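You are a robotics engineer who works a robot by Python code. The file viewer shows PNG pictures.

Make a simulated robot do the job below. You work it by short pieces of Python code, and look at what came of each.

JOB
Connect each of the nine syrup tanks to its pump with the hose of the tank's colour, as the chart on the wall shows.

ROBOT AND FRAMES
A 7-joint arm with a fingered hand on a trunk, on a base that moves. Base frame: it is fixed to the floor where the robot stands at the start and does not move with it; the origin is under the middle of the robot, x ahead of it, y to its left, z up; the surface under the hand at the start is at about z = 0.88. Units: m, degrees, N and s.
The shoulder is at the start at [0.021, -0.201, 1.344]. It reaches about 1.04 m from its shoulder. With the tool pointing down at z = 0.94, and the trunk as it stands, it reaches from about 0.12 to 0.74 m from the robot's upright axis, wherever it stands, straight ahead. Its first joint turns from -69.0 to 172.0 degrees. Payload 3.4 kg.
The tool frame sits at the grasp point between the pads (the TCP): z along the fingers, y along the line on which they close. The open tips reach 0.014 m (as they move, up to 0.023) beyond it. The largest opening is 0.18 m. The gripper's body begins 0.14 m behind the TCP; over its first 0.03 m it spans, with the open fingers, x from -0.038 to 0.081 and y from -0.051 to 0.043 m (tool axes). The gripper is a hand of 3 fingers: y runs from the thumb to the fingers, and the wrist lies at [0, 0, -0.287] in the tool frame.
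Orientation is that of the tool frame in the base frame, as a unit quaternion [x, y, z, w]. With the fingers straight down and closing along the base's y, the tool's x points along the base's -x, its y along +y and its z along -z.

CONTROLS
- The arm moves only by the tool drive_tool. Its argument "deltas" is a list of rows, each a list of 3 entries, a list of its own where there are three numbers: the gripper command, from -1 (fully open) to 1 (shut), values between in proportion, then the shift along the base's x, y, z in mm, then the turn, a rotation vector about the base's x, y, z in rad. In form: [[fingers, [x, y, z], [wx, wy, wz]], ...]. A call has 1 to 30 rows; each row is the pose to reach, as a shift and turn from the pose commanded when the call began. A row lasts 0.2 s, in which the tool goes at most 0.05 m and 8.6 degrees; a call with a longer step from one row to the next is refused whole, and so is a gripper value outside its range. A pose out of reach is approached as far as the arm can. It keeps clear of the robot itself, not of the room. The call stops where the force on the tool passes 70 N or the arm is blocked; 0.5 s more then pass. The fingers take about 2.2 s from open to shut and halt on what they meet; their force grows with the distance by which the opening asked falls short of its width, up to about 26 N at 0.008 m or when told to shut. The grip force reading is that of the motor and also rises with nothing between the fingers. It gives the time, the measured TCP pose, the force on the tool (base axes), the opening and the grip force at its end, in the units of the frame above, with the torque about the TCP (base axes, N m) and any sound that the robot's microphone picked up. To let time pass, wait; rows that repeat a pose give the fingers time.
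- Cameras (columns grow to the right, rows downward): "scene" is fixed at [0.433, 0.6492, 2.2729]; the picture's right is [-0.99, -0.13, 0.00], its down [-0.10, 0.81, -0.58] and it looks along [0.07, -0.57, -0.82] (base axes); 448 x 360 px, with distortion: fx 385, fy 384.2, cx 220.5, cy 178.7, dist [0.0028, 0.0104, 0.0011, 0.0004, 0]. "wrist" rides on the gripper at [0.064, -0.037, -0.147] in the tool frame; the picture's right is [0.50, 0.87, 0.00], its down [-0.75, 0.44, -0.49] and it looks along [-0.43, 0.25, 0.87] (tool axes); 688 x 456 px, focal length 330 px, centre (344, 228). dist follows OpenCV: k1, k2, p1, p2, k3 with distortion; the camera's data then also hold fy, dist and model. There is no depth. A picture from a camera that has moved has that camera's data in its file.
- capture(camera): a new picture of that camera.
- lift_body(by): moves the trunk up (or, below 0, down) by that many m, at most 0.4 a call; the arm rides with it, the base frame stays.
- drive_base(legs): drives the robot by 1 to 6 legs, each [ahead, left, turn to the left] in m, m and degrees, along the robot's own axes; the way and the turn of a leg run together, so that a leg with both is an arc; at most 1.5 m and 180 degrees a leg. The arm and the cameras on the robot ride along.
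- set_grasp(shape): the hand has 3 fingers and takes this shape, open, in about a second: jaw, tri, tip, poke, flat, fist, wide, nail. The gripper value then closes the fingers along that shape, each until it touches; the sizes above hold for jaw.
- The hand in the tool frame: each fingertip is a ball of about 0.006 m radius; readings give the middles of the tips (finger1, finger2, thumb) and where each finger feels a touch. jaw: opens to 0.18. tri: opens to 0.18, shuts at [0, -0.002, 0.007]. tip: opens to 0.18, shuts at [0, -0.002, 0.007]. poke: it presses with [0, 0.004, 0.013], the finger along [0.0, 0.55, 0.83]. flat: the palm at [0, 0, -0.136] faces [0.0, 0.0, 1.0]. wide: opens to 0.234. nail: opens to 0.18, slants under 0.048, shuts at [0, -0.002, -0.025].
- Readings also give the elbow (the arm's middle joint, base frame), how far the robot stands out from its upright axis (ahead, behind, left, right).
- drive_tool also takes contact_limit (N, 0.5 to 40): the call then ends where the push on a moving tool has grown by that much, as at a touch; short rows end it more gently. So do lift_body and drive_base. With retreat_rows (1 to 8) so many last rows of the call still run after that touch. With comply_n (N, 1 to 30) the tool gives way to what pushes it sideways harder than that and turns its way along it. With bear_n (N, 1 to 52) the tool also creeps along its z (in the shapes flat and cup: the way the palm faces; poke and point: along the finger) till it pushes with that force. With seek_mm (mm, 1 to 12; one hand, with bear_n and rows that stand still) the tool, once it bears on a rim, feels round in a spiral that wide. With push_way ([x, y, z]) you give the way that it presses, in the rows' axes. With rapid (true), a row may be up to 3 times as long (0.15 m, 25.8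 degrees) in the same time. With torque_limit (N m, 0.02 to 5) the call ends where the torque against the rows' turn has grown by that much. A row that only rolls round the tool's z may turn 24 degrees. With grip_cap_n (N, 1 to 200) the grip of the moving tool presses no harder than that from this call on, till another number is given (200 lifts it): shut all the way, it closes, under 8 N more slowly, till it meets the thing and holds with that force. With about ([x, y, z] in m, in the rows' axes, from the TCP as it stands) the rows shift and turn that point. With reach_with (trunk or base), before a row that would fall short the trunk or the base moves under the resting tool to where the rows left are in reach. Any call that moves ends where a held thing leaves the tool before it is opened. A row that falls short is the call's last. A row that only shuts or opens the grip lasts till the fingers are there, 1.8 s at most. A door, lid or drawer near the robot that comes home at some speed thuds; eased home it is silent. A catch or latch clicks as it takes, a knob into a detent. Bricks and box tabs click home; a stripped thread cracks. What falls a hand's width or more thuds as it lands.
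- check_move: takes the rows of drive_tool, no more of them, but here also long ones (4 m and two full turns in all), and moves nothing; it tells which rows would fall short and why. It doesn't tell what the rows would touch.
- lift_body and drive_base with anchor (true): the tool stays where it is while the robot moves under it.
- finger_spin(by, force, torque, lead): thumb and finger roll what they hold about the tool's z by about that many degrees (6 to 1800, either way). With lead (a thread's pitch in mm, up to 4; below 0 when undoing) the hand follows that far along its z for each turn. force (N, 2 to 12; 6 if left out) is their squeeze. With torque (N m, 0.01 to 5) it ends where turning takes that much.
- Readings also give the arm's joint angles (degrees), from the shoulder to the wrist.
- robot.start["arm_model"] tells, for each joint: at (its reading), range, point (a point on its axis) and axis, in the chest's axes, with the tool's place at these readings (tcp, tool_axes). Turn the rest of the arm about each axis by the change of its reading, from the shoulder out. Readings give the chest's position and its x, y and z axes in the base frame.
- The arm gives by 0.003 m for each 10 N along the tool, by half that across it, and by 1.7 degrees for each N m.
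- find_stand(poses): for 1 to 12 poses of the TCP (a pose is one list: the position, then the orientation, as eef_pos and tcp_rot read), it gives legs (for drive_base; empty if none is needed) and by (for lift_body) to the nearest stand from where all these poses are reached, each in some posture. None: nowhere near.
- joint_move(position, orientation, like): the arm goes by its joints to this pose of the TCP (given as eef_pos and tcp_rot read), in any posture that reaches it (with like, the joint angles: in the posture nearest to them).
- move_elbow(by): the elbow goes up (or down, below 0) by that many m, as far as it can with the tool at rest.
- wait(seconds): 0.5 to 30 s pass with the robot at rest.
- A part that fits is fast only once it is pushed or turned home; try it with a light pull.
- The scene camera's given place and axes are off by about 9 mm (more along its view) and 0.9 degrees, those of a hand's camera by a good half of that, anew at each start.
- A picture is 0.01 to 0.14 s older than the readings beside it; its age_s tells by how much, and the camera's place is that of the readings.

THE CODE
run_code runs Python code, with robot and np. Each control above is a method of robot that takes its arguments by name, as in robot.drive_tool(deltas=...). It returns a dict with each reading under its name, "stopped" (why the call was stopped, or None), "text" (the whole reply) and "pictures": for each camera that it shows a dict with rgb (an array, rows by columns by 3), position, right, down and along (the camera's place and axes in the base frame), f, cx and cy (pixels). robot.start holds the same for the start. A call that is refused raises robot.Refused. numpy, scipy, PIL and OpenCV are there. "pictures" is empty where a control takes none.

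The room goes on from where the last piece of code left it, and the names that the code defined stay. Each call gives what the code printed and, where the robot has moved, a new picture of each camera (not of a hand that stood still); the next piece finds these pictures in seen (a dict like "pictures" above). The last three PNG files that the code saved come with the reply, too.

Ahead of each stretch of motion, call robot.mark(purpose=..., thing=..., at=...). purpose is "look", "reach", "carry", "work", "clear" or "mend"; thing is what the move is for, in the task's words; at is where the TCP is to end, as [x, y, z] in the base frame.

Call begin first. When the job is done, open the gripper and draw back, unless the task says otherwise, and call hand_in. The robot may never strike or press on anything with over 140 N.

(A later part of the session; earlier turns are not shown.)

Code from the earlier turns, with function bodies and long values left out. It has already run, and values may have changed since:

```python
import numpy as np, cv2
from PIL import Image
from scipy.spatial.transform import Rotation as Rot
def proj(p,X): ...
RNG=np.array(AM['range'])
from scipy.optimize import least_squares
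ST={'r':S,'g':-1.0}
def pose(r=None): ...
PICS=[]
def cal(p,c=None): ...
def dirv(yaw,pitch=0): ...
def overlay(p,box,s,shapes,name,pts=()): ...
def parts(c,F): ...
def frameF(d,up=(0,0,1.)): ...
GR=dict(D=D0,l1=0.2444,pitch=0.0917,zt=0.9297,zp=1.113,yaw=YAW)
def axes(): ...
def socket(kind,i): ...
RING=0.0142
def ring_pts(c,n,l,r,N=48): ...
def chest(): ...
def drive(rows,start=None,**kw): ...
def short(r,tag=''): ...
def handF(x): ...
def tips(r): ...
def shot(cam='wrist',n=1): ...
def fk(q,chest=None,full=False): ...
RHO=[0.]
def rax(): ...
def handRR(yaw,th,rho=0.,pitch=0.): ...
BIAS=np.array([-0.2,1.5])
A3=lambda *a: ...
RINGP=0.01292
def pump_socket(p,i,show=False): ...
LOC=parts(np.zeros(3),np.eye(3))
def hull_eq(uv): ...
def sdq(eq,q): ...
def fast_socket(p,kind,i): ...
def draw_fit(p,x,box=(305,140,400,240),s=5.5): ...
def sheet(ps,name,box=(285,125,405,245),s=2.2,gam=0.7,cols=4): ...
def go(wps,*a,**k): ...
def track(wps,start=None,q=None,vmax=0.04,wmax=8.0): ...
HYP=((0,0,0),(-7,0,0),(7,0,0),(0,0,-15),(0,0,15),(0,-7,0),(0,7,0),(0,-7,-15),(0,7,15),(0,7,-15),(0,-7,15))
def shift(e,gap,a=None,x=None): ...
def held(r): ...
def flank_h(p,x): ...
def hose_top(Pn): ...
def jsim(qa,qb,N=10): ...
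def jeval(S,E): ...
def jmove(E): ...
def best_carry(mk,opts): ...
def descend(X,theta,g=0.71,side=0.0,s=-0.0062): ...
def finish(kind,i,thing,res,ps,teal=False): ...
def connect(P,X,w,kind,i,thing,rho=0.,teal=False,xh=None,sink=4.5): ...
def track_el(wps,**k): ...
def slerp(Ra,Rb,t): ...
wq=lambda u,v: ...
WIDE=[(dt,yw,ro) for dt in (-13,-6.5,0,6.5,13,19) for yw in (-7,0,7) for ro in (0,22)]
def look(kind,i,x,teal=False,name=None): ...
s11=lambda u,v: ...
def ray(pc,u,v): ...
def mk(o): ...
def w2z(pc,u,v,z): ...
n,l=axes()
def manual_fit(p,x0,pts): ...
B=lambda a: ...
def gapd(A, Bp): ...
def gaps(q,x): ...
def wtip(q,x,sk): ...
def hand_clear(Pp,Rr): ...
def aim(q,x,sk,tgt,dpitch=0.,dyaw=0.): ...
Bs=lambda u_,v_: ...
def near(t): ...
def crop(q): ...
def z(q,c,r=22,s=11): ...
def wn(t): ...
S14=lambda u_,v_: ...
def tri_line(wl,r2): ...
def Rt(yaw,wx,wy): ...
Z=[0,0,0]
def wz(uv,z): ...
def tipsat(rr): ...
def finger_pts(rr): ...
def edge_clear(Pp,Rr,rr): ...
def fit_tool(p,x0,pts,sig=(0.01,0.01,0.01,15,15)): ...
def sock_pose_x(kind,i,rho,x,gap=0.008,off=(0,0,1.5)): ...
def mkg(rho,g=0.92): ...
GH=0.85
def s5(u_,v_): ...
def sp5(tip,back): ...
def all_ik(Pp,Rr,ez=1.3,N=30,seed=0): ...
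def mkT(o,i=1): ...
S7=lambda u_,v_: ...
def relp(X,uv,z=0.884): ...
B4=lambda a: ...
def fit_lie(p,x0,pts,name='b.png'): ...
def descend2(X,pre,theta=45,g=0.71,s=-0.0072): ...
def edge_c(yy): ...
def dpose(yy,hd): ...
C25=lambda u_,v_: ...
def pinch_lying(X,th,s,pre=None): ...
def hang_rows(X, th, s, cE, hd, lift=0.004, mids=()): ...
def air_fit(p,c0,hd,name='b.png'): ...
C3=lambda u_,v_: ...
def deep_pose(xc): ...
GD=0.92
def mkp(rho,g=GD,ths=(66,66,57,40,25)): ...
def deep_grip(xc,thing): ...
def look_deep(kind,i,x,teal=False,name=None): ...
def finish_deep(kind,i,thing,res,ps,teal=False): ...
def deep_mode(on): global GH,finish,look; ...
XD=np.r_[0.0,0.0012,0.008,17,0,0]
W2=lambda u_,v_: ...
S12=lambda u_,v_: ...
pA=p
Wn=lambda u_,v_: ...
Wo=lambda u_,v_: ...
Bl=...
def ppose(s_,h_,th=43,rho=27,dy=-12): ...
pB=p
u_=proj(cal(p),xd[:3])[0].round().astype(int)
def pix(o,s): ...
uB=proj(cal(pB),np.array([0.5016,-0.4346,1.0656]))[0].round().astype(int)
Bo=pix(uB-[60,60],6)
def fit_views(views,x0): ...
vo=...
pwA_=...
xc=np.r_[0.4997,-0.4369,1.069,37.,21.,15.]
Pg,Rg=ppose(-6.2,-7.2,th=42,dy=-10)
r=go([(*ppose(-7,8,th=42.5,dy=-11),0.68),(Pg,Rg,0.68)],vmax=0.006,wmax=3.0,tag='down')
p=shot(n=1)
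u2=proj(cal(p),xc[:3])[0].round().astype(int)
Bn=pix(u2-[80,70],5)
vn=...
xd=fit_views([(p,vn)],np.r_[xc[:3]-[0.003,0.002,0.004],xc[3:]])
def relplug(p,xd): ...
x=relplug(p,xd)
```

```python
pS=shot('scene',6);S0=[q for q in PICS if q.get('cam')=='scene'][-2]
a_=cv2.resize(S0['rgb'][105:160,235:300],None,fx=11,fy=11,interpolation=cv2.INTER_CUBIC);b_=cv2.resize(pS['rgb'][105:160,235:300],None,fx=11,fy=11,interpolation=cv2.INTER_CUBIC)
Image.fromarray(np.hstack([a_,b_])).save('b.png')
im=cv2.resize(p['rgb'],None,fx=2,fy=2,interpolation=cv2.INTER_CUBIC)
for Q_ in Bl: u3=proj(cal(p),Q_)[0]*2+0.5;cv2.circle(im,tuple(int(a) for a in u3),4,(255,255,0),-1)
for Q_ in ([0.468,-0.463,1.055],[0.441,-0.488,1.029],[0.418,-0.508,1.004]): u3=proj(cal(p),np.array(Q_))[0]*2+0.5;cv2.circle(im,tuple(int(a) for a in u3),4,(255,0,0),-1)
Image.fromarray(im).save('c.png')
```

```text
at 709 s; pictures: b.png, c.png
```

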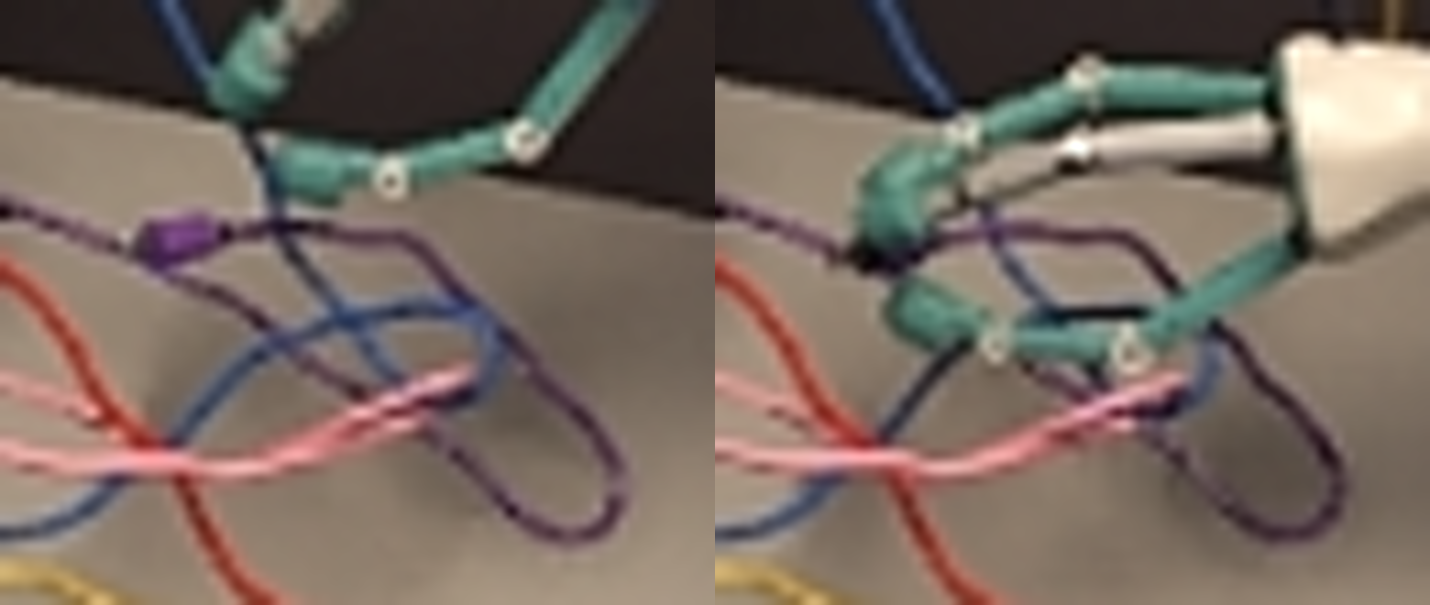

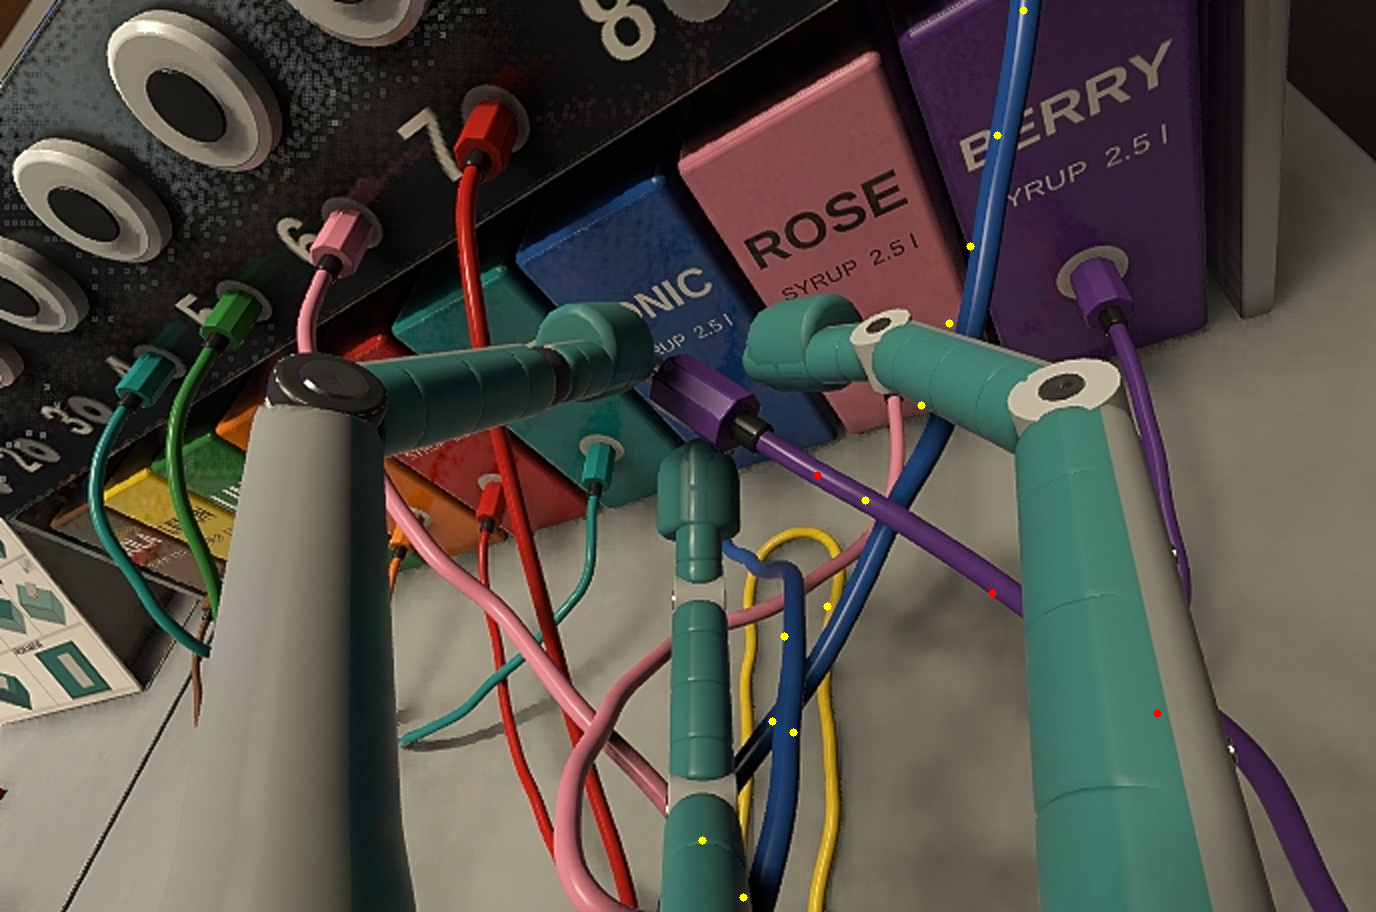

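```python
_,Rc=pose();dv=Rc@np.array([-1.0,5.2,4.2]);print(dv)
r=drive([[0.68,(dv*0.5).tolist(),Z],[0.70,dv.tolist(),Z],[0.72,(dv*1.08).tolist(),Z],[0.78,(dv*1.12).tolist(),Z],[0.85,(dv*1.15).tolist(),Z],[GD,(dv*1.15).tolist(),Z],[GD,(dv*1.15).tolist(),Z]],grip_cap_n=16);short(r,'close');tips(r)
p=shot();x=fit_wide(p,np.r_[0.0,0.001,0.009,32,3,0],False,hyp=WIDE,span=10,sy=4);p['x']=x
F0=handF(np.r_[x[:5],0]);fh=flank_h(p,x);print((x[:3]*1000).round(1),x[3:].round(1),p['fit'],'tips',((p['tips']-x[:3])@F0*1000).round(1).tolist(),fh)
Image.fromarray(draw_fit(p,p['xraw'],s=7)).save('b.png')
```

```text
[ 2.7221 -1.0176 -6.102 ]
close t 711.7 pos [0.4951, -0.4412, 1.063] F [-0.1, -0.3, 0.1] w 0.0206 grip 15.9 ['mean force: [-0.28, 0.28, -0.03]', 'touch: [[0.007, 0.0029, 0.0045], [-0.0088, 0.0049, 0.0062], [-0.0015, -0.0064, 0.0063]]'] 
   tips [[10.2, 2.3, 5.1], [-12.1, 5.8, 6.8], [-0.6, -9.7, 3.9]] D 13.8
[-1.4  1.2  8.8] [26.6  8.7 13.4] (91, 0.35) tips [[-5.5, -10.9, 0.7], [-2.2, 11.1, -3.2], [0.4, -0.9, 12.0]] (np.float64(0.5394119628857761), np.float64(-4.331421968649702))
at 712 s; pictures: scene, wrist, b.png
```

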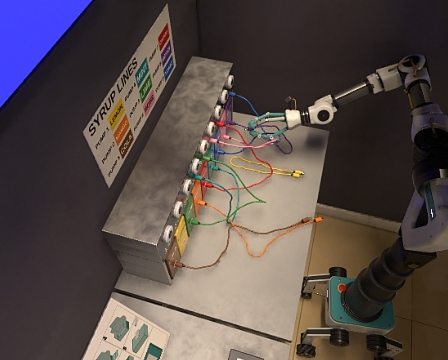

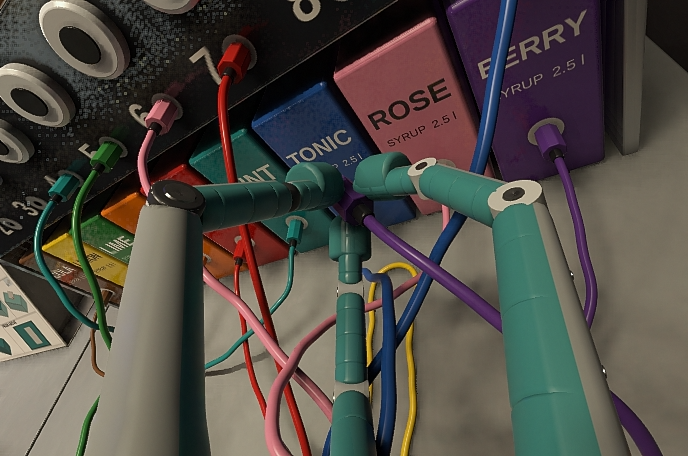

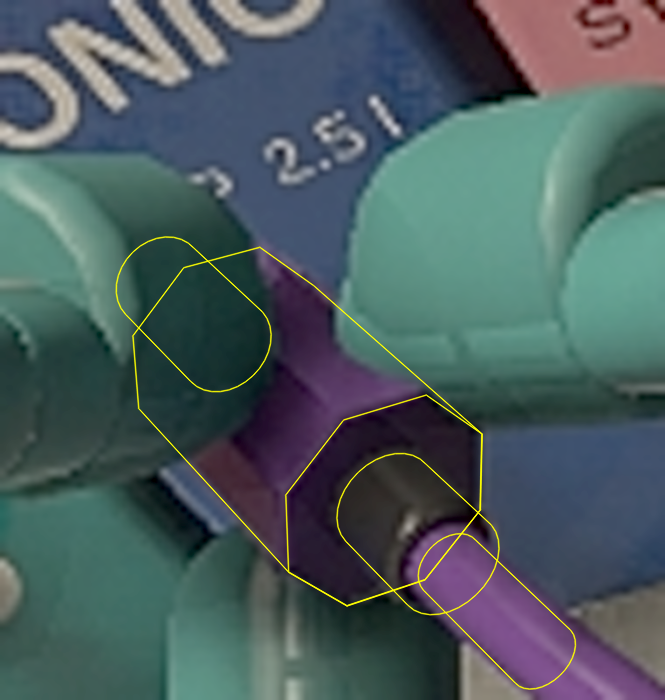

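```python
import inspect
names=['go','drive','look','look_deep','deep_mode','shift','slide_in','enter','finish','finish_deep','carry_on','seat','let_go','press2','pull','held','sock_pose_x','sock_pose','socket','track_el','build','start_wps','wtip','aim','flank_h','fit_wide','rel','handRR','level_in','regrip','close','hover_pose']
ps_=shot('scene',2);pw_=shot('wrist',2)
Image.fromarray(ps_['rgb']).resize((448*3,360*3),Image.BICUBIC).save('a.png')
Image.fromarray(pw_['rgb']).resize((688*2,456*2),Image.BICUBIC).save('c.png')
r=ST['r'];print(r['text'][:1500])
```

```text
time: 711.7
eef_pos: [0.4951, -0.4412, 1.063]
tcp_rot: [0.711, -0.374, 0.482, -0.35]
ft_force: [-0.1, -0.3, 0.1]
mean force: [-0.28, 0.28, -0.03]
moment: [0.04, 0.04, -0.03]
gripper_width: 0.0206
grip_force: 15.9
shape: jaw
fingertips: [[0.0102, 0.0023, 0.0051], [-0.0121, 0.0058, 0.0068], [-0.0006, -0.0097, 0.0039]]
touch: [[0.007, 0.0029, 0.0045], [-0.0088, 0.0049, 0.0062], [-0.0015, -0.0064, 0.0063]]
joint angles: [76.1, 93.9, -105.8, 107.8, -66.9, -14.2, -55.7]
elbow: [-0.0854, -0.5874, 1.2959]
joints allow a turn about the tool's z of: [240.0, -120.0]
trunk travel left (down, up): [-0.41, 0.132]
robot x, y, heading: [-0.1074, -0.0032, 0.3]
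stands out: [0.622, 0.277, 0.238, 0.659]
chest position: [-0.1036, -0.008, 1.3044]
chest axes: [[0.9999, 0.0, -0.0132], [0.0, 1.0, 0.0062], [0.0132, -0.0062, 0.9999]]
at 717 s; pictures: a.png, c.png
```

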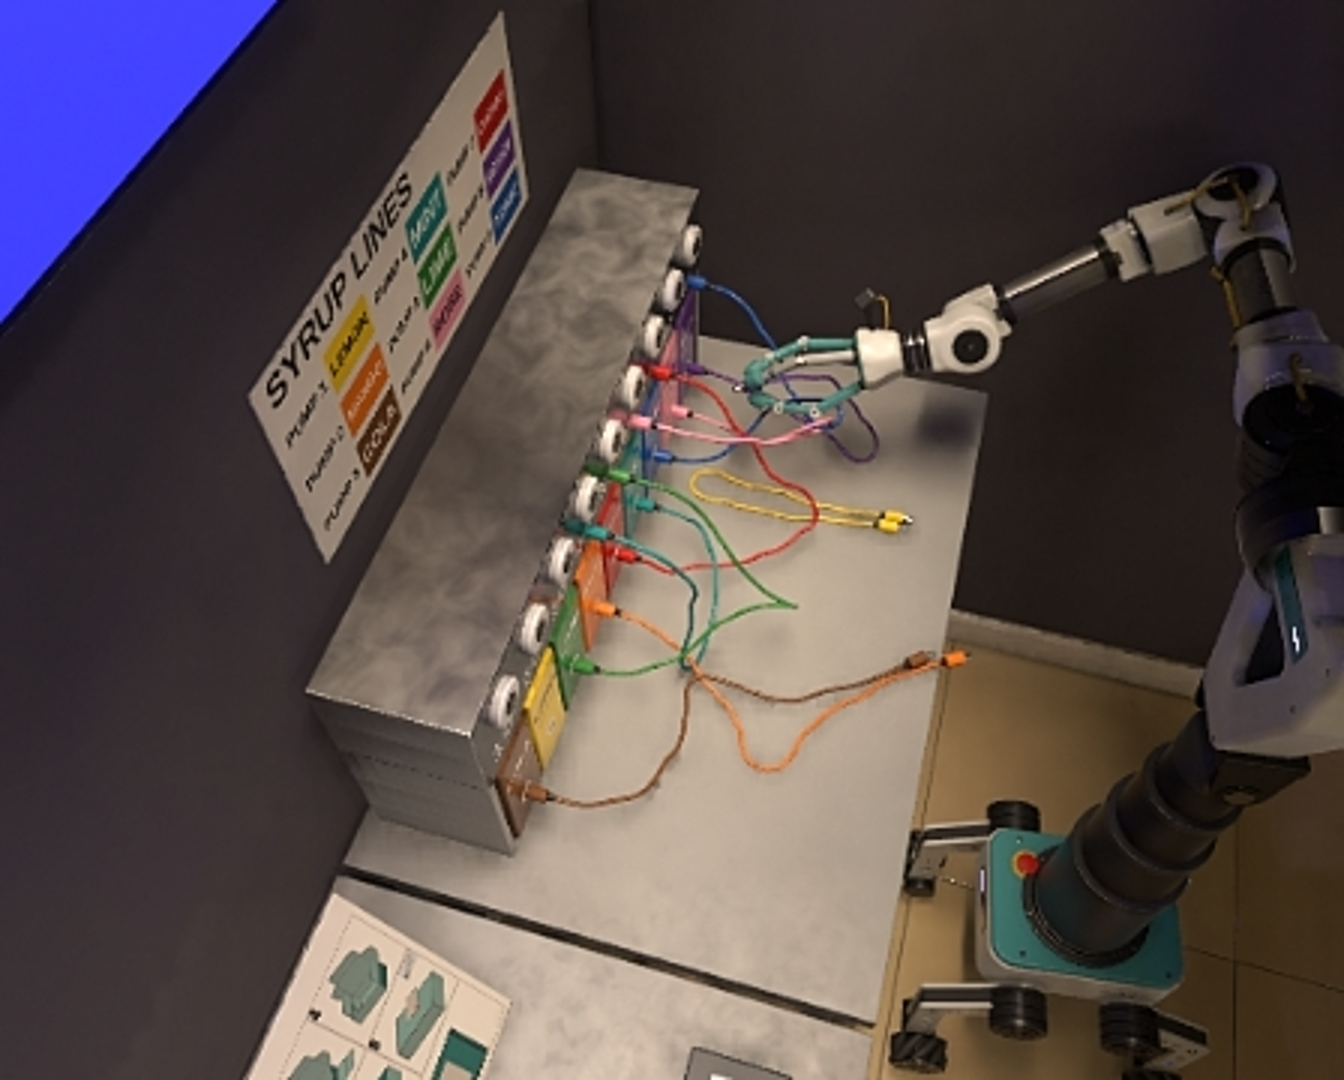

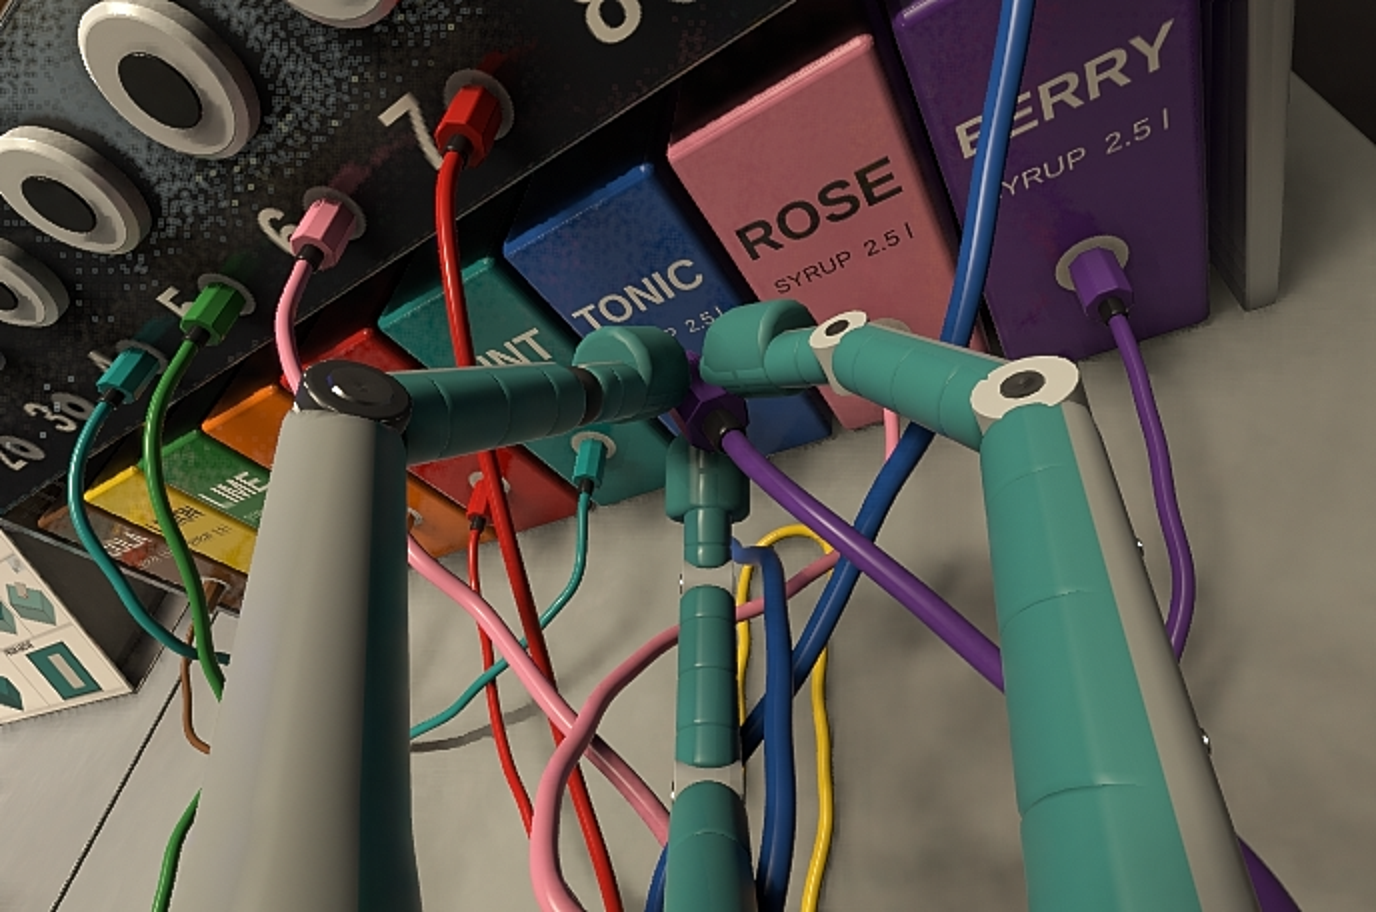

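```python
x=fit_wide(pw_,np.r_[-0.0014,0.0012,0.0088,22,9,0],False,hyp=WIDE,span=10,sy=4);pw_['x']=x
F0=handF(np.r_[x[:5],0]);fh=flank_h(pw_,x);print((x[:3]*1000).round(1),x[3:].round(1),pw_['fit'],'tips',((pw_['tips']-x[:3])@F0*1000).round(1).tolist(),fh)
Image.fromarray(draw_fit(pw_,pw_['xraw'],s=7)).save('b.png')
print(pw_['r']['time'])
```

```text
[-0.9  2.   8.5] [21.3  6.5  4.4] (101, 0.35) tips [[-4.5, -10.6, 1.0], [-1.7, 11.5, -2.9], [-0.1, -0.3, 12.6]] (np.float64(0.38777483515895445), np.float64(-3.623674477288069))
711.7
at 717 s; pictures: b.png
```

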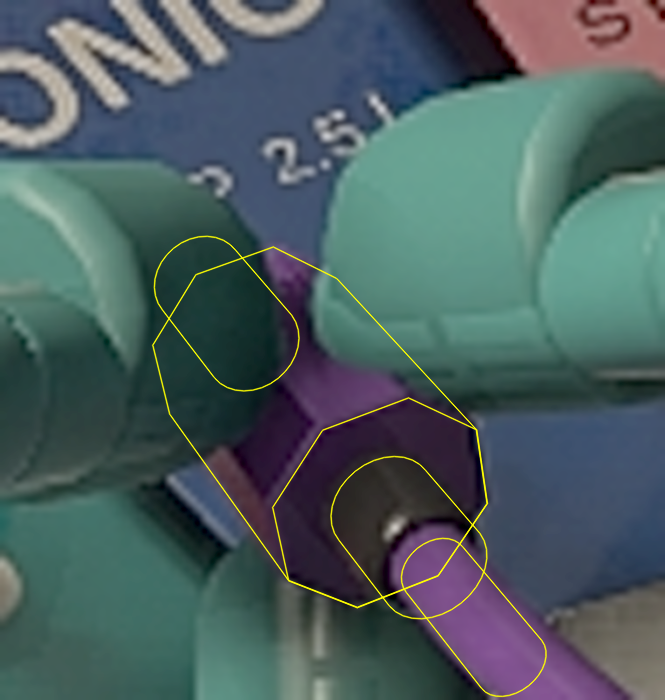

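```python
def sock_pose_f(kind,i,rho,x,gap=0.007,off=(0,0,0.5),dyaw=0.,dpitch=0.):
    n,l=axes();Fh=handF(np.r_[x[:5],0]);R=frameF(dirv(360+GR['yaw']+dyaw,dpitch))@Rot.from_euler('x',-rho,degrees=True).as_matrix()@Fh.T
    tip=x[:3]+Fh[:,0]*0.027
    return socket(kind,i)-n*gap+(n*off[0]+l*off[1]+np.array([0,0,off[2]]))/1000-R@tip,R
print(np.abs(sock_pose_f('pump',8,25,XD)[1]-sock_pose_x('pump',8,25,XD)[1]).max())
Pg,Rg=pose();XP=np.r_[-0.0006,0.0018,0.0083,17,4,0]
def tk(w,**k):
    Q,e_,dq=track(w,**k);ch=chest();J=np.array([fk(q,ch,True)[2] for q in Q]);mg=np.minimum(Q-RNG[:,0],RNG[:,1]-Q).min()
    print('err %.3f'%e_,'n',len(Q),'dq',dq.round(0),'margin %.0f'%mg,'q6 %.0f..%.0f'%(Q[:,5].min(),Q[:,5].max()),'elbow z min %.2f end'%J[:,3,2].min(),J[-1,3].round(2),Q[-1].round(0));return Q
for rho in (15,25):
    P1,R1=sock_pose_f('pump',8,rho,XP,off=(-0.3,-1.8,1.0))
    w=[(Pg+[0.005,-0.002,0.02],Rg,GD),(A3(0.53,-0.46,1.12),handRR(8,26,rho),GD),(P1-n*0.014,R1,GD),(P1,R1,GD)]
    print(P1.round(3));Q=tk(w,vmax=0.03,wmax=6)
```

```text
1.6653345369377348e-16
[ 0.583 -0.473  1.123]
err 0.000 n 10 dq [ 6.  4.  6.  5. 27.  7. 23.] margin 25 q6 -50..-12 elbow z min 1.26 end [ 0.01 -0.58  1.26] [ 66.  79. -89. 113. -10. -50. -93.]
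[ 0.584 -0.472  1.123]
err 0.000 n 9 dq [ 7.  4.  7.  6. 34.  9. 33.] margin 24 q6 -55..-12 elbow z min 1.26 end [ 0.02 -0.57  1.26] [  69.   77.  -93.  113.  -12.  -54. -101.]
at 717 s; pictures: none, as the robot has not moved
```

```python
def align_deep(kind,i,x,teal=False,tol=1.3,gap=3.0):
    ps=[];turned=False
    for k in range(5):
        if not held(ST['r']): print('NOT HELD');return None,ps
        p,sk,x,e,a=look(kind,i,x,teal);ps.append(p);m=np.hypot(*(e[1:]-BIAS))
        if m>22 or e[0]>0.5 or e[0]<-30: print('odd fit');return None,ps
        big=(abs(a[1]-1.5)>6.5 or abs(a[0]+1)>6.5)
        if m<tol and e[0]>-gap-2.5 and (not big or turned): return (sk,x,e,a),ps
        if k==4: break
        if big and (not turned or k==1): shift(e,gap,a,x);turned=True
        else: shift(e,gap)
    print('not lined up');return None,ps
def slide_deep(e,a,depth=5.0,lim=2.0,step=1.3):
    n,l,u=rax();gap=-e[0];lat=-(l*(e[1]-BIAS[0])+u*(e[2]-BIAS[1]));D=gap+depth;N=int(np.ceil(D/step))
    rows=[[GH,(lat*min(1,(j+1)/1.5)+n*D*(j+1)/N).tolist(),Z] for j in range(N)]
    p0,_=pose();r=drive(rows,contact_limit=lim);short(r,'slide');tips(r);dep=(np.array(r['eef_pos'])-p0)@n*1000-gap;print('   travel depth %.1f'%dep);return r,dep
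BIAS=np.array([-0.2,0.3]);RHO[0]=25
P1,R1=sock_pose_f('pump',8,25,XP,off=(-0.3,-1.8,1.0))
w=[(Pg+[0.005,-0.002,0.02],Rg,GD),(A3(0.53,-0.46,1.12),handRR(8,26,25),GD),(P1-n*0.014,R1,GD),(P1,R1,GD)]
robot.mark(purpose='carry',thing='purple berry hose plug to pump 8',at=(P1+n*0.02).tolist())
r=go(w,vmax=0.02,wmax=4);tips(r)
res=None;ps=[]
if not r['stopped']: res,ps=align_deep('pump',8,np.r_[XP[:3],18,5,0])
if not ps: ps=[shot()]
sheet(ps[-4:],'a.png',cols=min(4,len(ps)),s=3,box=(285,125,405,245))
```

```text
go t 720.2 pos [0.5833, -0.471, 1.1221] F [-0.8, -0.5, -1.3] w 0.0183 grip 16.6 ['touch: [[0.0072, -0.0011, 0.0043], [-0.0076, 0.0085, 0.0058], [-0.0002, -0.0047, 0.0056]]'] 
   tips [[10.1, 0.2, 4.9], [-9.7, 11.0, 7.6], [-0.1, -8.2, 4.1]] D 13.8
look t 720.2 x [-0.6  2.1  8.1] [19.3  2.9 -2.7] err [-7.6 -0.4  0.5] [-1.   2.1] sock [-1.2 -2.2  0.1] (12, 60) (128, 0.43) touch [[-3.0, -7.6, 4.2], [-4.0, 7.2, -5.3], [-0.2, -0.4, 7.2]]
shift t 721.8 pos [0.586, -0.4722, 1.1213] F [0.2, 0.1, -0.9] w 0.0183 grip 16.6 ['touch: [[0.0061, -0.0002, 0.0048], [-0.0091, 0.0087, 0.0057], [0.0003, -0.0045, 0.0053]]'] 
look t 721.8 x [-1.4  2.3  9. ] [18.6  1.4  1.7] err [-2.5 -0.3 -0.2] [-2.7  1.4] sock [-1.  -2.6 -0.1] (10, 63) (130, 0.44) touch [[-3.4, -7.4, 3.7], [-5.0, 7.8, -5.0], [-1.4, -1.7, 7.7]]
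at 722 s; pictures: scene, wrist, a.png
```

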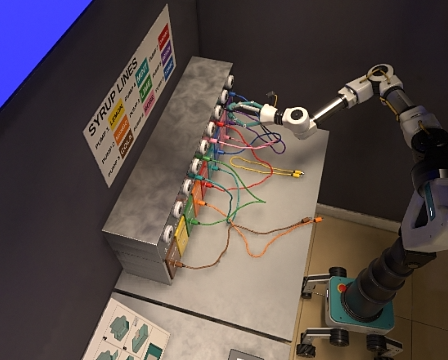

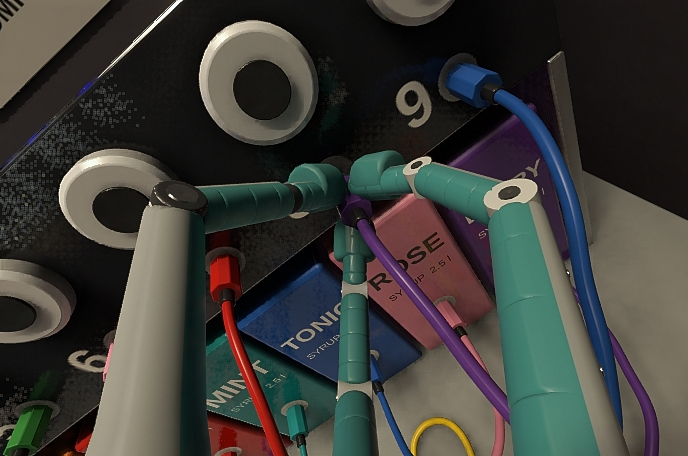

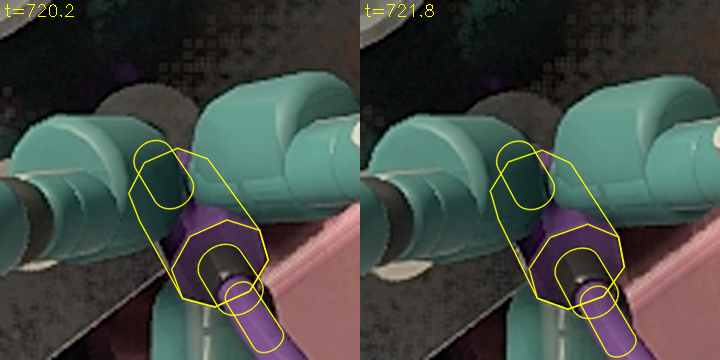

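```python
sk,x,e,a=res
res,ps=align_deep('pump',8,x,tol=1.5)
if res is not None:
    sk,x,e,a=res;x0_=x.copy()
    r,dep=slide_deep(e,a,depth=5.5,lim=2.2)
    p,sk,x,e,a=look('pump',8,x);ps.append(p)
sheet(ps[-4:],'a.png',cols=min(4,len(ps)),s=4,box=(285,125,405,245))
```

```text
look t 721.8 x [-1.3  2.6  9. ] [18.9  1.4  2. ] err [-2.6 -0.5 -0.4] [-2.6  1.7] sock [-1.  -2.6 -0.1] (10, 63) (129, 0.45) touch [[-3.2, -7.3, 4.0], [-4.9, 8.0, -4.7], [-1.2, -1.5, 7.9]]
slide t 727.8 pos [0.5887, -0.4717, 1.1222] F [-0.8, -0.4, -0.1] w 0.0174 grip 16.3 ['touch: [[0.0066, 0.0011, 0.0039], [-0.0081, 0.0092, 0.006], [0.0002, -0.0037, 0.0046]]'] STOP: stopped in row 5: the force on the tool changed by as much as was asked; the commanded pose now lies on the ro
   tips [[10.2, 1.0, 5.3], [-9.7, 10.7, 6.6], [0.4, -7.9, 3.9]] D 13.8
   travel depth -0.0
look t 727.8 x [-0.7  2.5  9. ] [20.1  1.7 -1.1] err [-1.2 -0.3  0.5] [-2.3  2.8] sock [-1.2 -0.2  1. ] (10, 64) (131, 0.41) touch [[-4.5, -7.2, 3.1], [-4.9, 7.5, -5.3], [-2.0, -0.9, 7.3]]
at 728 s; pictures: scene, wrist, a.png
```

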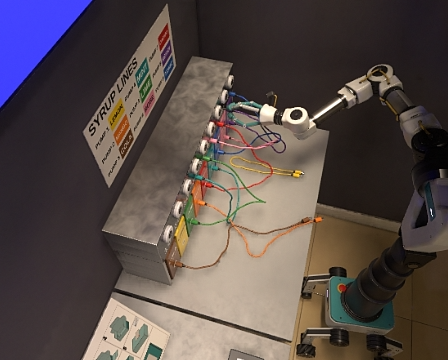

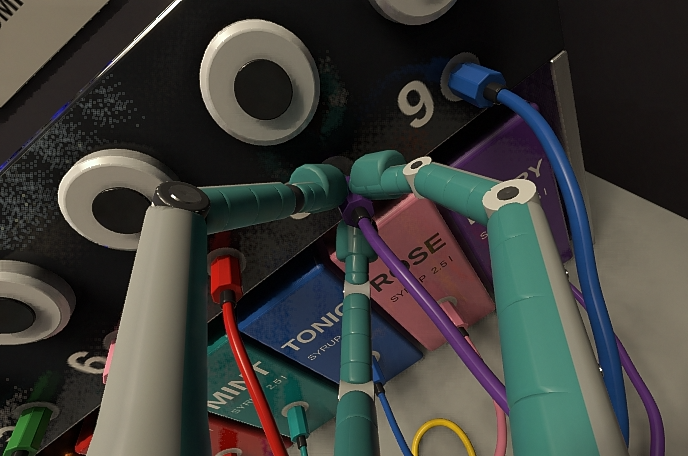

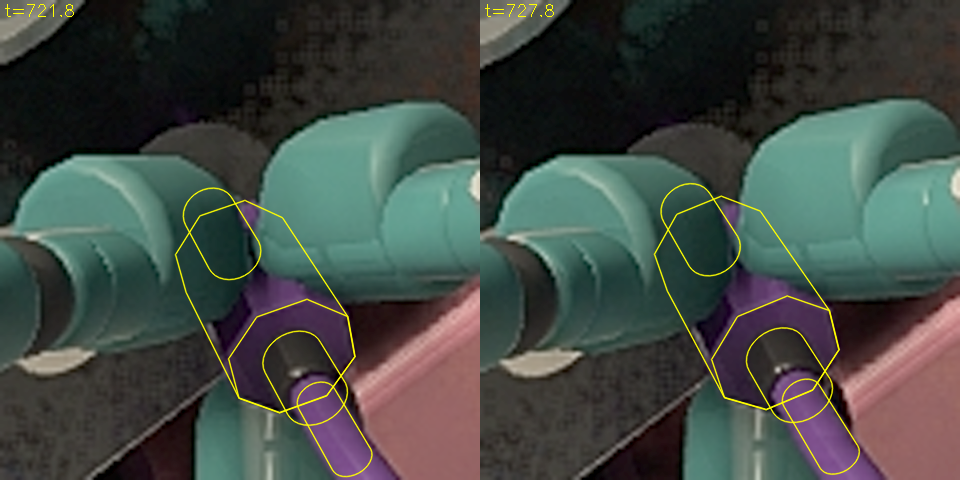

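```python
def ringview(p,kind,i,sk,name,box=(200,30,520,300),s=4):
    n,l=axes();d=sk-socket(kind,i);qq=dict(p);qq['rgb']=(255*(p['rgb']/255.)**0.55).astype(np.uint8);rad=RINGP if kind=='pump' else RING
    overlay(qq,box,s,[ring_pts(socket(kind,j)+d,n,l,rad) for j in (i-1,i,i+1) if 1<=j<=9]+[ring_pts(sk,n,l,0.004)],name)
pA,pB=ps[0],ps[1]
for p_,nm in ((pA,'a.png'),(pB,'b.png')):
    sk_=fast_socket(p_,'pump',8);sk2=pump_socket(p_,8);print(((sk_-socket('pump',8))@np.stack([n,l,[0,0,1]],1)*1000).round(1),((sk2-socket('pump',8))@np.stack([n,l,[0,0,1]],1)*1000).round(1),p_['ring'],p_.get('age_s'),p_['position'],p_['pos'],p_['r']['tcp_rot'])
    ringview(p_,'pump',8,sk_,nm)
```

```text
[-1.  -2.6 -0.1] [-1.  -2.6 -0.1] [(7, 16), (8, 10), (9, 34)] 0.042 [ 0.4514 -0.471   1.2167] [ 0.5867 -0.4733  1.1217] [0.591, -0.52, 0.57, -0.237]
[-1.2 -0.2  1. ] [-1.4 -0.2  1.2] [(7, 17), (8, 10), (9, 33)] 0.026 [ 0.4532 -0.4682  1.218 ] [ 0.5884 -0.4704  1.1229] [0.591, -0.52, 0.57, -0.237]
at 728 s; pictures: a.png, b.png
```

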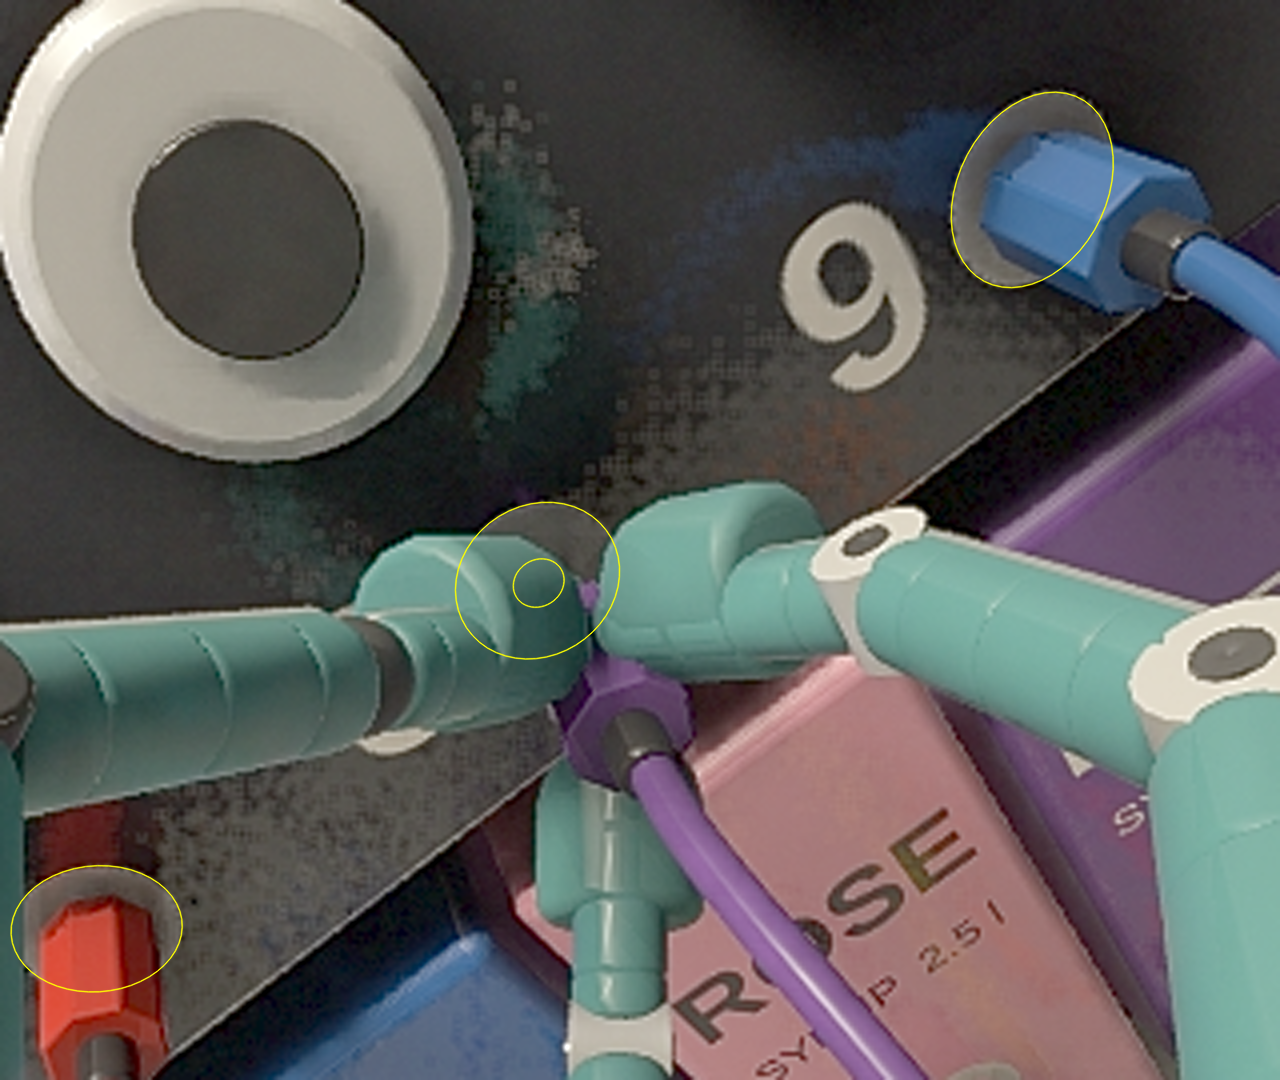

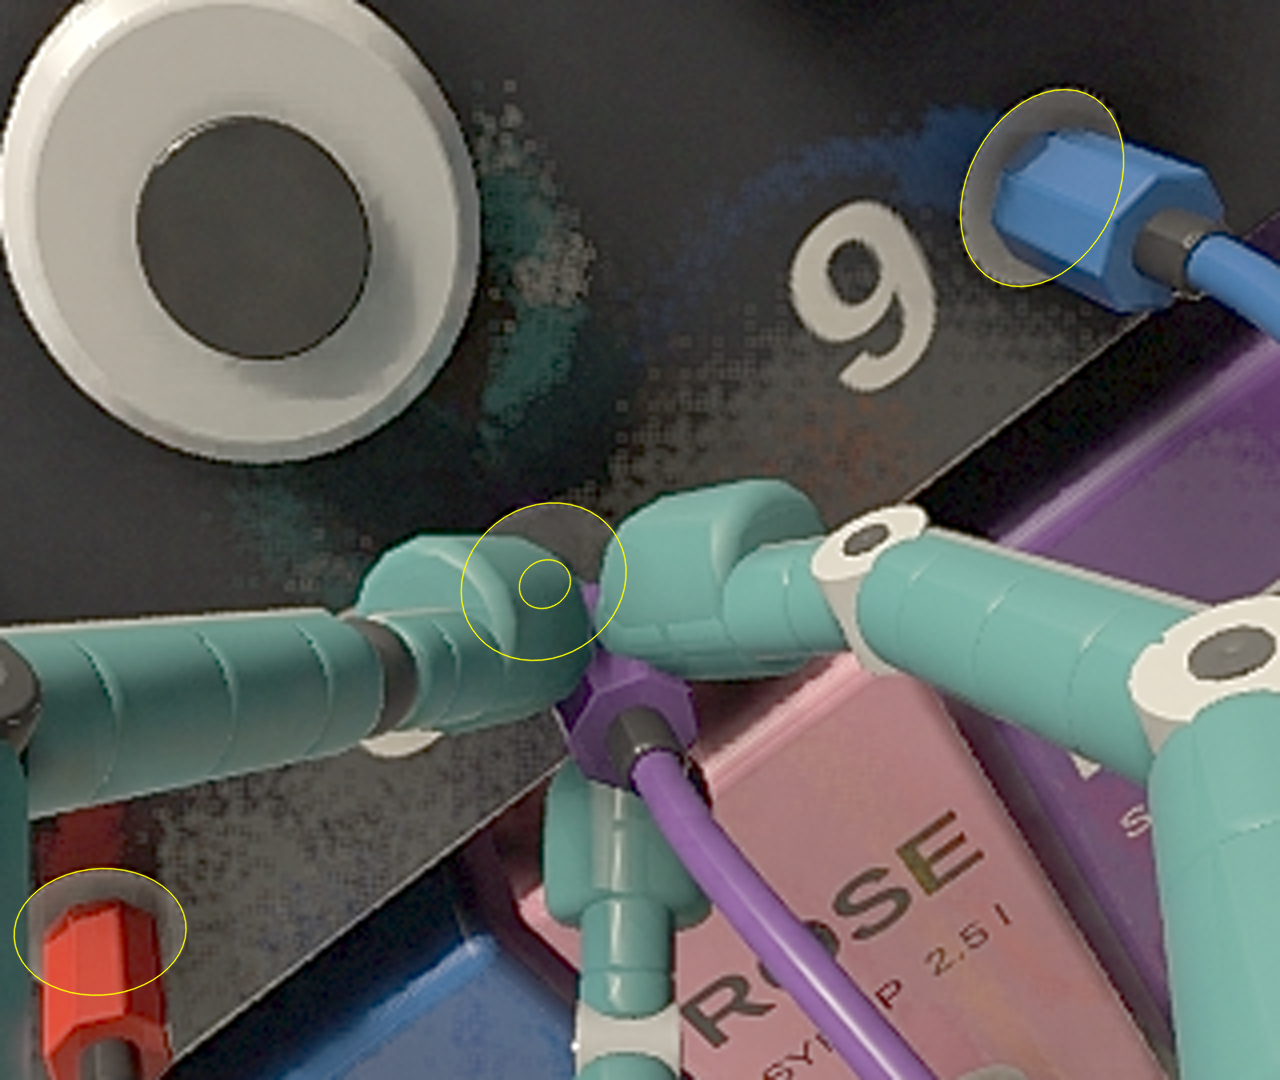

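```python
B3=np.stack([n,l,[0,0,1.]],1);rows_=[]
for j,p_ in enumerate(PICS):
    if p_.get('cam')!='wrist' or 'x' not in p_ or p_['r']['time']<480: continue
    x_=p_['x'];F=p_['R']@handF(x_);t=p_['pos']+p_['R']@x_[:3]+F[:,0]*0.027
    best=min([(np.linalg.norm(t-socket(k,i)),k,i) for k in ('pump','tank') for i in range(1,10)])
    if best[0]>0.02: continue
    sk_=fast_socket(p_,best[1],best[2]);d=(t-sk_)@B3*1000
    print(j,p_['r']['time'],best[1],best[2],'x',(x_[:3]*1000).round(1),x_[3:5].round(1),'e(n,l,z)',d.round(1),'ang',np.degrees(np.arcsin([F[:,0]@l,F[2,0]])).round(1),'F',(np.array(p_['r']['ft_force'])@B3).round(1))
print({k:(np.ptp(v,axis=0)*1000).round(1).tolist()+[(v[:,0].min()*1000).round(1),(v[:,0].max()*1000).round(1)] for k,v in LOC.items()})
```

```text
179 484.2 tank 4 x [ 0.7  2.1 13.5] [33.8  2.4] e(n,l,z) [-8.   1.5  2.5] ang [ 2.9 -0.4] F [-0.1 -0.4  0.3]
180 486.8 tank 4 x [ 0.9  1.5 13.4] [33.   2.2] e(n,l,z) [ 5.6 -0.4  1.1] ang [ 3.  -1.3] F [0.9 0.1 0. ]
181 490.0 tank 4 x [ 1.7  2.4 14.7] [35.2 -0.2] e(n,l,z) [13.8  0.1 -1.1] ang [-0.5  0.6] F [ 6.  -3.1  4.9]
186 504.6 pump 4 x [-1.   1.9 12.5] [36.9  4.7] e(n,l,z) [-4.7  1.1  6.8] ang [1.5 4.9] F [ 0.  -0.3 -0.6]
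187 506.0 pump 4 x [-0.5  1.7 12.3] [37.2  4.3] e(n,l,z) [-4.9 -2.9 -0.3] ang [-0.7  2.3] F [0.4 0.2 0.1]
188 507.5 pump 4 x [ 0.7  3.7 12. ] [33.4  2.9] e(n,l,z) [ 0.   1.2 -2.1] ang [ 1.5 -1.2] F [-0.5  0.1  0.3]
189 508.3 pump 4 x [ 1.   3.3 11.6] [33.8  2.7] e(n,l,z) [-3.8 -0.3 -3.1] ang [ 0.9 -1.2] F [-0.3 -0.  -1.3]
190 510.9 pump 4 x [ 0.6  3.8 12.5] [33.3  2.2] e(n,l,z) [ 4.3 -0.9  0.3] ang [ 1.  -1.8] F [ 0.7 -0.1 -1.4]
191 514.3 pump 4 x [ 0.6  2.2 13.2] [39.1  1.3] e(n,l,z) [15.3 -1.2  0.9] ang [-4.4  1.6] F [ 4.9 -5.1  1.6]
195 530.8 pump 5 x [ 1.3  7.7 10.5] [31.7 -5.4] e(n,l,z) [-11.   -1.5  -0.2] ang [-6.   1.4] F [0.8 0.2 0.3]
238 612.2 pump 5 x [2.  1.3 8.9] [13.8 -6. ] e(n,l,z) [-9.2 -5.9 -2.8] ang [-18.3  -8.1] F [-0.4 -0.7 -0.6]
239 614.4 pump 5 x [1.9 1.2 9.3] [13.3 -6.4] e(n,l,z) [-4.1  0.1  0.6] ang [-12.5  -5.2] F [-0.2  0.7 -0.4]
240 616.6 pump 5 x [1.7 1.2 9.5] [11.7 -4.7] e(n,l,z) [ 2.9 -0.2  0.1] ang [-12.5  -7.6] F [-1.2  0.4 -1.5]
241 618.6 pump 5 x [2.2 0.3 8.4] [14.6 -4.4] e(n,l,z) [ 3.9 -0.1  0.6] ang [-7.3 -3.4] F [-1.2  0.9 -0.7]
242 620.3 pump 5 x [2.  0.  8.8] [17.2 -3.7] e(n,l,z) [ 7.6 -0.1  0.2] ang [-2.6 -0.2] F [-0.8  2.7  0.8]
243 623.5 pump 5 x [ 1.9 -1.3  9.2] [22.1 -2.6] e(n,l,z) [14.7  0.6  0.3] ang [1.7 2.6] F [6.  6.5 4.3]
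248 644.8 tank 1 x [ 0.6  3.6 11.4] [32.5  4.6] e(n,l,z) [-10.4   4.2   0.1] ang [ 5.  -0.8] F [-0.3 -0.6  0.3]
249 646.8 tank 1 x [ 0.5  4.3 12.1] [36.6  8.2] e(n,l,z) [-1.4  1.   2.3] ang [4.3 4.2] F [-0.4  0.1 -0.1]
255 657.2 tank 1 x [ 1.   2.9 12.4] [34.   2.5] e(n,l,z) [-6.5 -0.6  2.7] ang [ 2.6 -0.6] F [-0.3 -0.  -0.4]
256 659.9 tank 1 x [ 1.   2.9 12.9] [31.8  1.3] e(n,l,z) [ 8.2  0.9 -1.3] ang [ 1.9 -3. ] F [ 1.2  0.2 -2. ]
257 663.1 tank 1 x [ 1.1  2.5 14.4] [38.7  1.1] e(n,l,z) [14.7 -0.3  0.3] ang [-0.3  4.1] F [8.7 1.  5.1]
267 693.0 pump 8 x [-0.9 -0.3  7.4] [15.5  3.3] e(n,l,z) [-7.4  1.9 -0.7] ang [ 2.7 -2.5] F [ 0.5  0.1 -0.3]
268 695.4 pump 8 x [ 0.2 -0.8 14.6] [ 15.9 -10.1] e(n,l,z) [ 7.4 -6.1  3.7] ang [-10.2   1.4] F [-0.8  0.8 -0.6]
280 720.2 pump 8 x [-0.6  2.1  8.1] [19.3  2.9] e(n,l,z) [-7.6 -0.1  0.6] ang [0.  2.3] F [-0.7 -0.6 -1.3]
281 721.8 pump 8 x [-1.4  2.3  9. ] [18.6  1.4] e(n,l,z) [-2.5 -0.3 -0. ] ang [-1.8  2.4] F [ 0.2  0.1 -0.9]
282 721.8 pump 8 x [-1.3  2.6  9. ] [18.9  1.4] e(n,l,z) [-2.6 -0.6 -0.2] ang [-1.6  2.7] F [ 0.2  0.1 -0.9]
283 727.8 pump 8 x [-0.7  2.5  9. ] [20.1  1.7] e(n,l,z) [-1.2 -0.   0.6] ang [-0.9  3.6] F [-0.7 -0.5 -0.1]
{'body': [26.0, 16.0, 16.0, np.float64(-13.0), np.float64(13.0)], 'rear': [0.0, 16.0, 16.0, np.float64(-13.0), np.float64(-13.0)], 'pin': [14.0, 8.0, 8.0, np.float64(13.0), np.float64(27.0)], 'col': [9.0, 8.0, 8.0, np.float64(-22.0), np.float64(-13.0)], 'hose': [12.0, 5.0, 5.0, np.float64(-34.0), np.float64(-22.0)]}
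at 728 s; pictures: none, as the robot has not moved
```

```python
n_,l_,u_=rax()
r=drive([[GH,(n*d).tolist(),Z] for d in (1.2,2.4,3.5,3.5,3.5)],contact_limit=4.5);short(r,'probe');tips(r)
p,sk,x,e,a=look('pump',8,x);ps.append(p)
sheet(ps[-2:],'a.png',cols=2,s=5,box=(285,125,405,245))
```

```text
probe t 729.1 pos [0.5888, -0.472, 1.1219] F [-1.3, -0.3, -0.1] w 0.0176 grip 15.8 ['touch: [[0.0074, 0.002, 0.0043], [-0.0079, 0.0094, 0.0056], [-0.0001, -0.0049, 0.0053]]'] STOP: stopped in row 4: the force on the tool changed by as much as was asked; the commanded pose now lies on the ro
   tips [[10.2, 1.0, 5.3], [-9.7, 10.7, 6.6], [0.4, -7.9, 3.9]] D 13.8
look t 729.1 x [-0.4  2.3  8.1] [20.2  1.9 -1.4] err [-1.8 -0.6  0.6] [-2.1  3. ] sock [-1.1 -0.1  0.9] (10, 64) (130, 0.45) touch [[-3.8, -7.7, 1.6], [-4.6, 7.7, -5.8], [-0.2, -0.3, 7.7]]
at 729 s; pictures: scene, wrist, a.png
```

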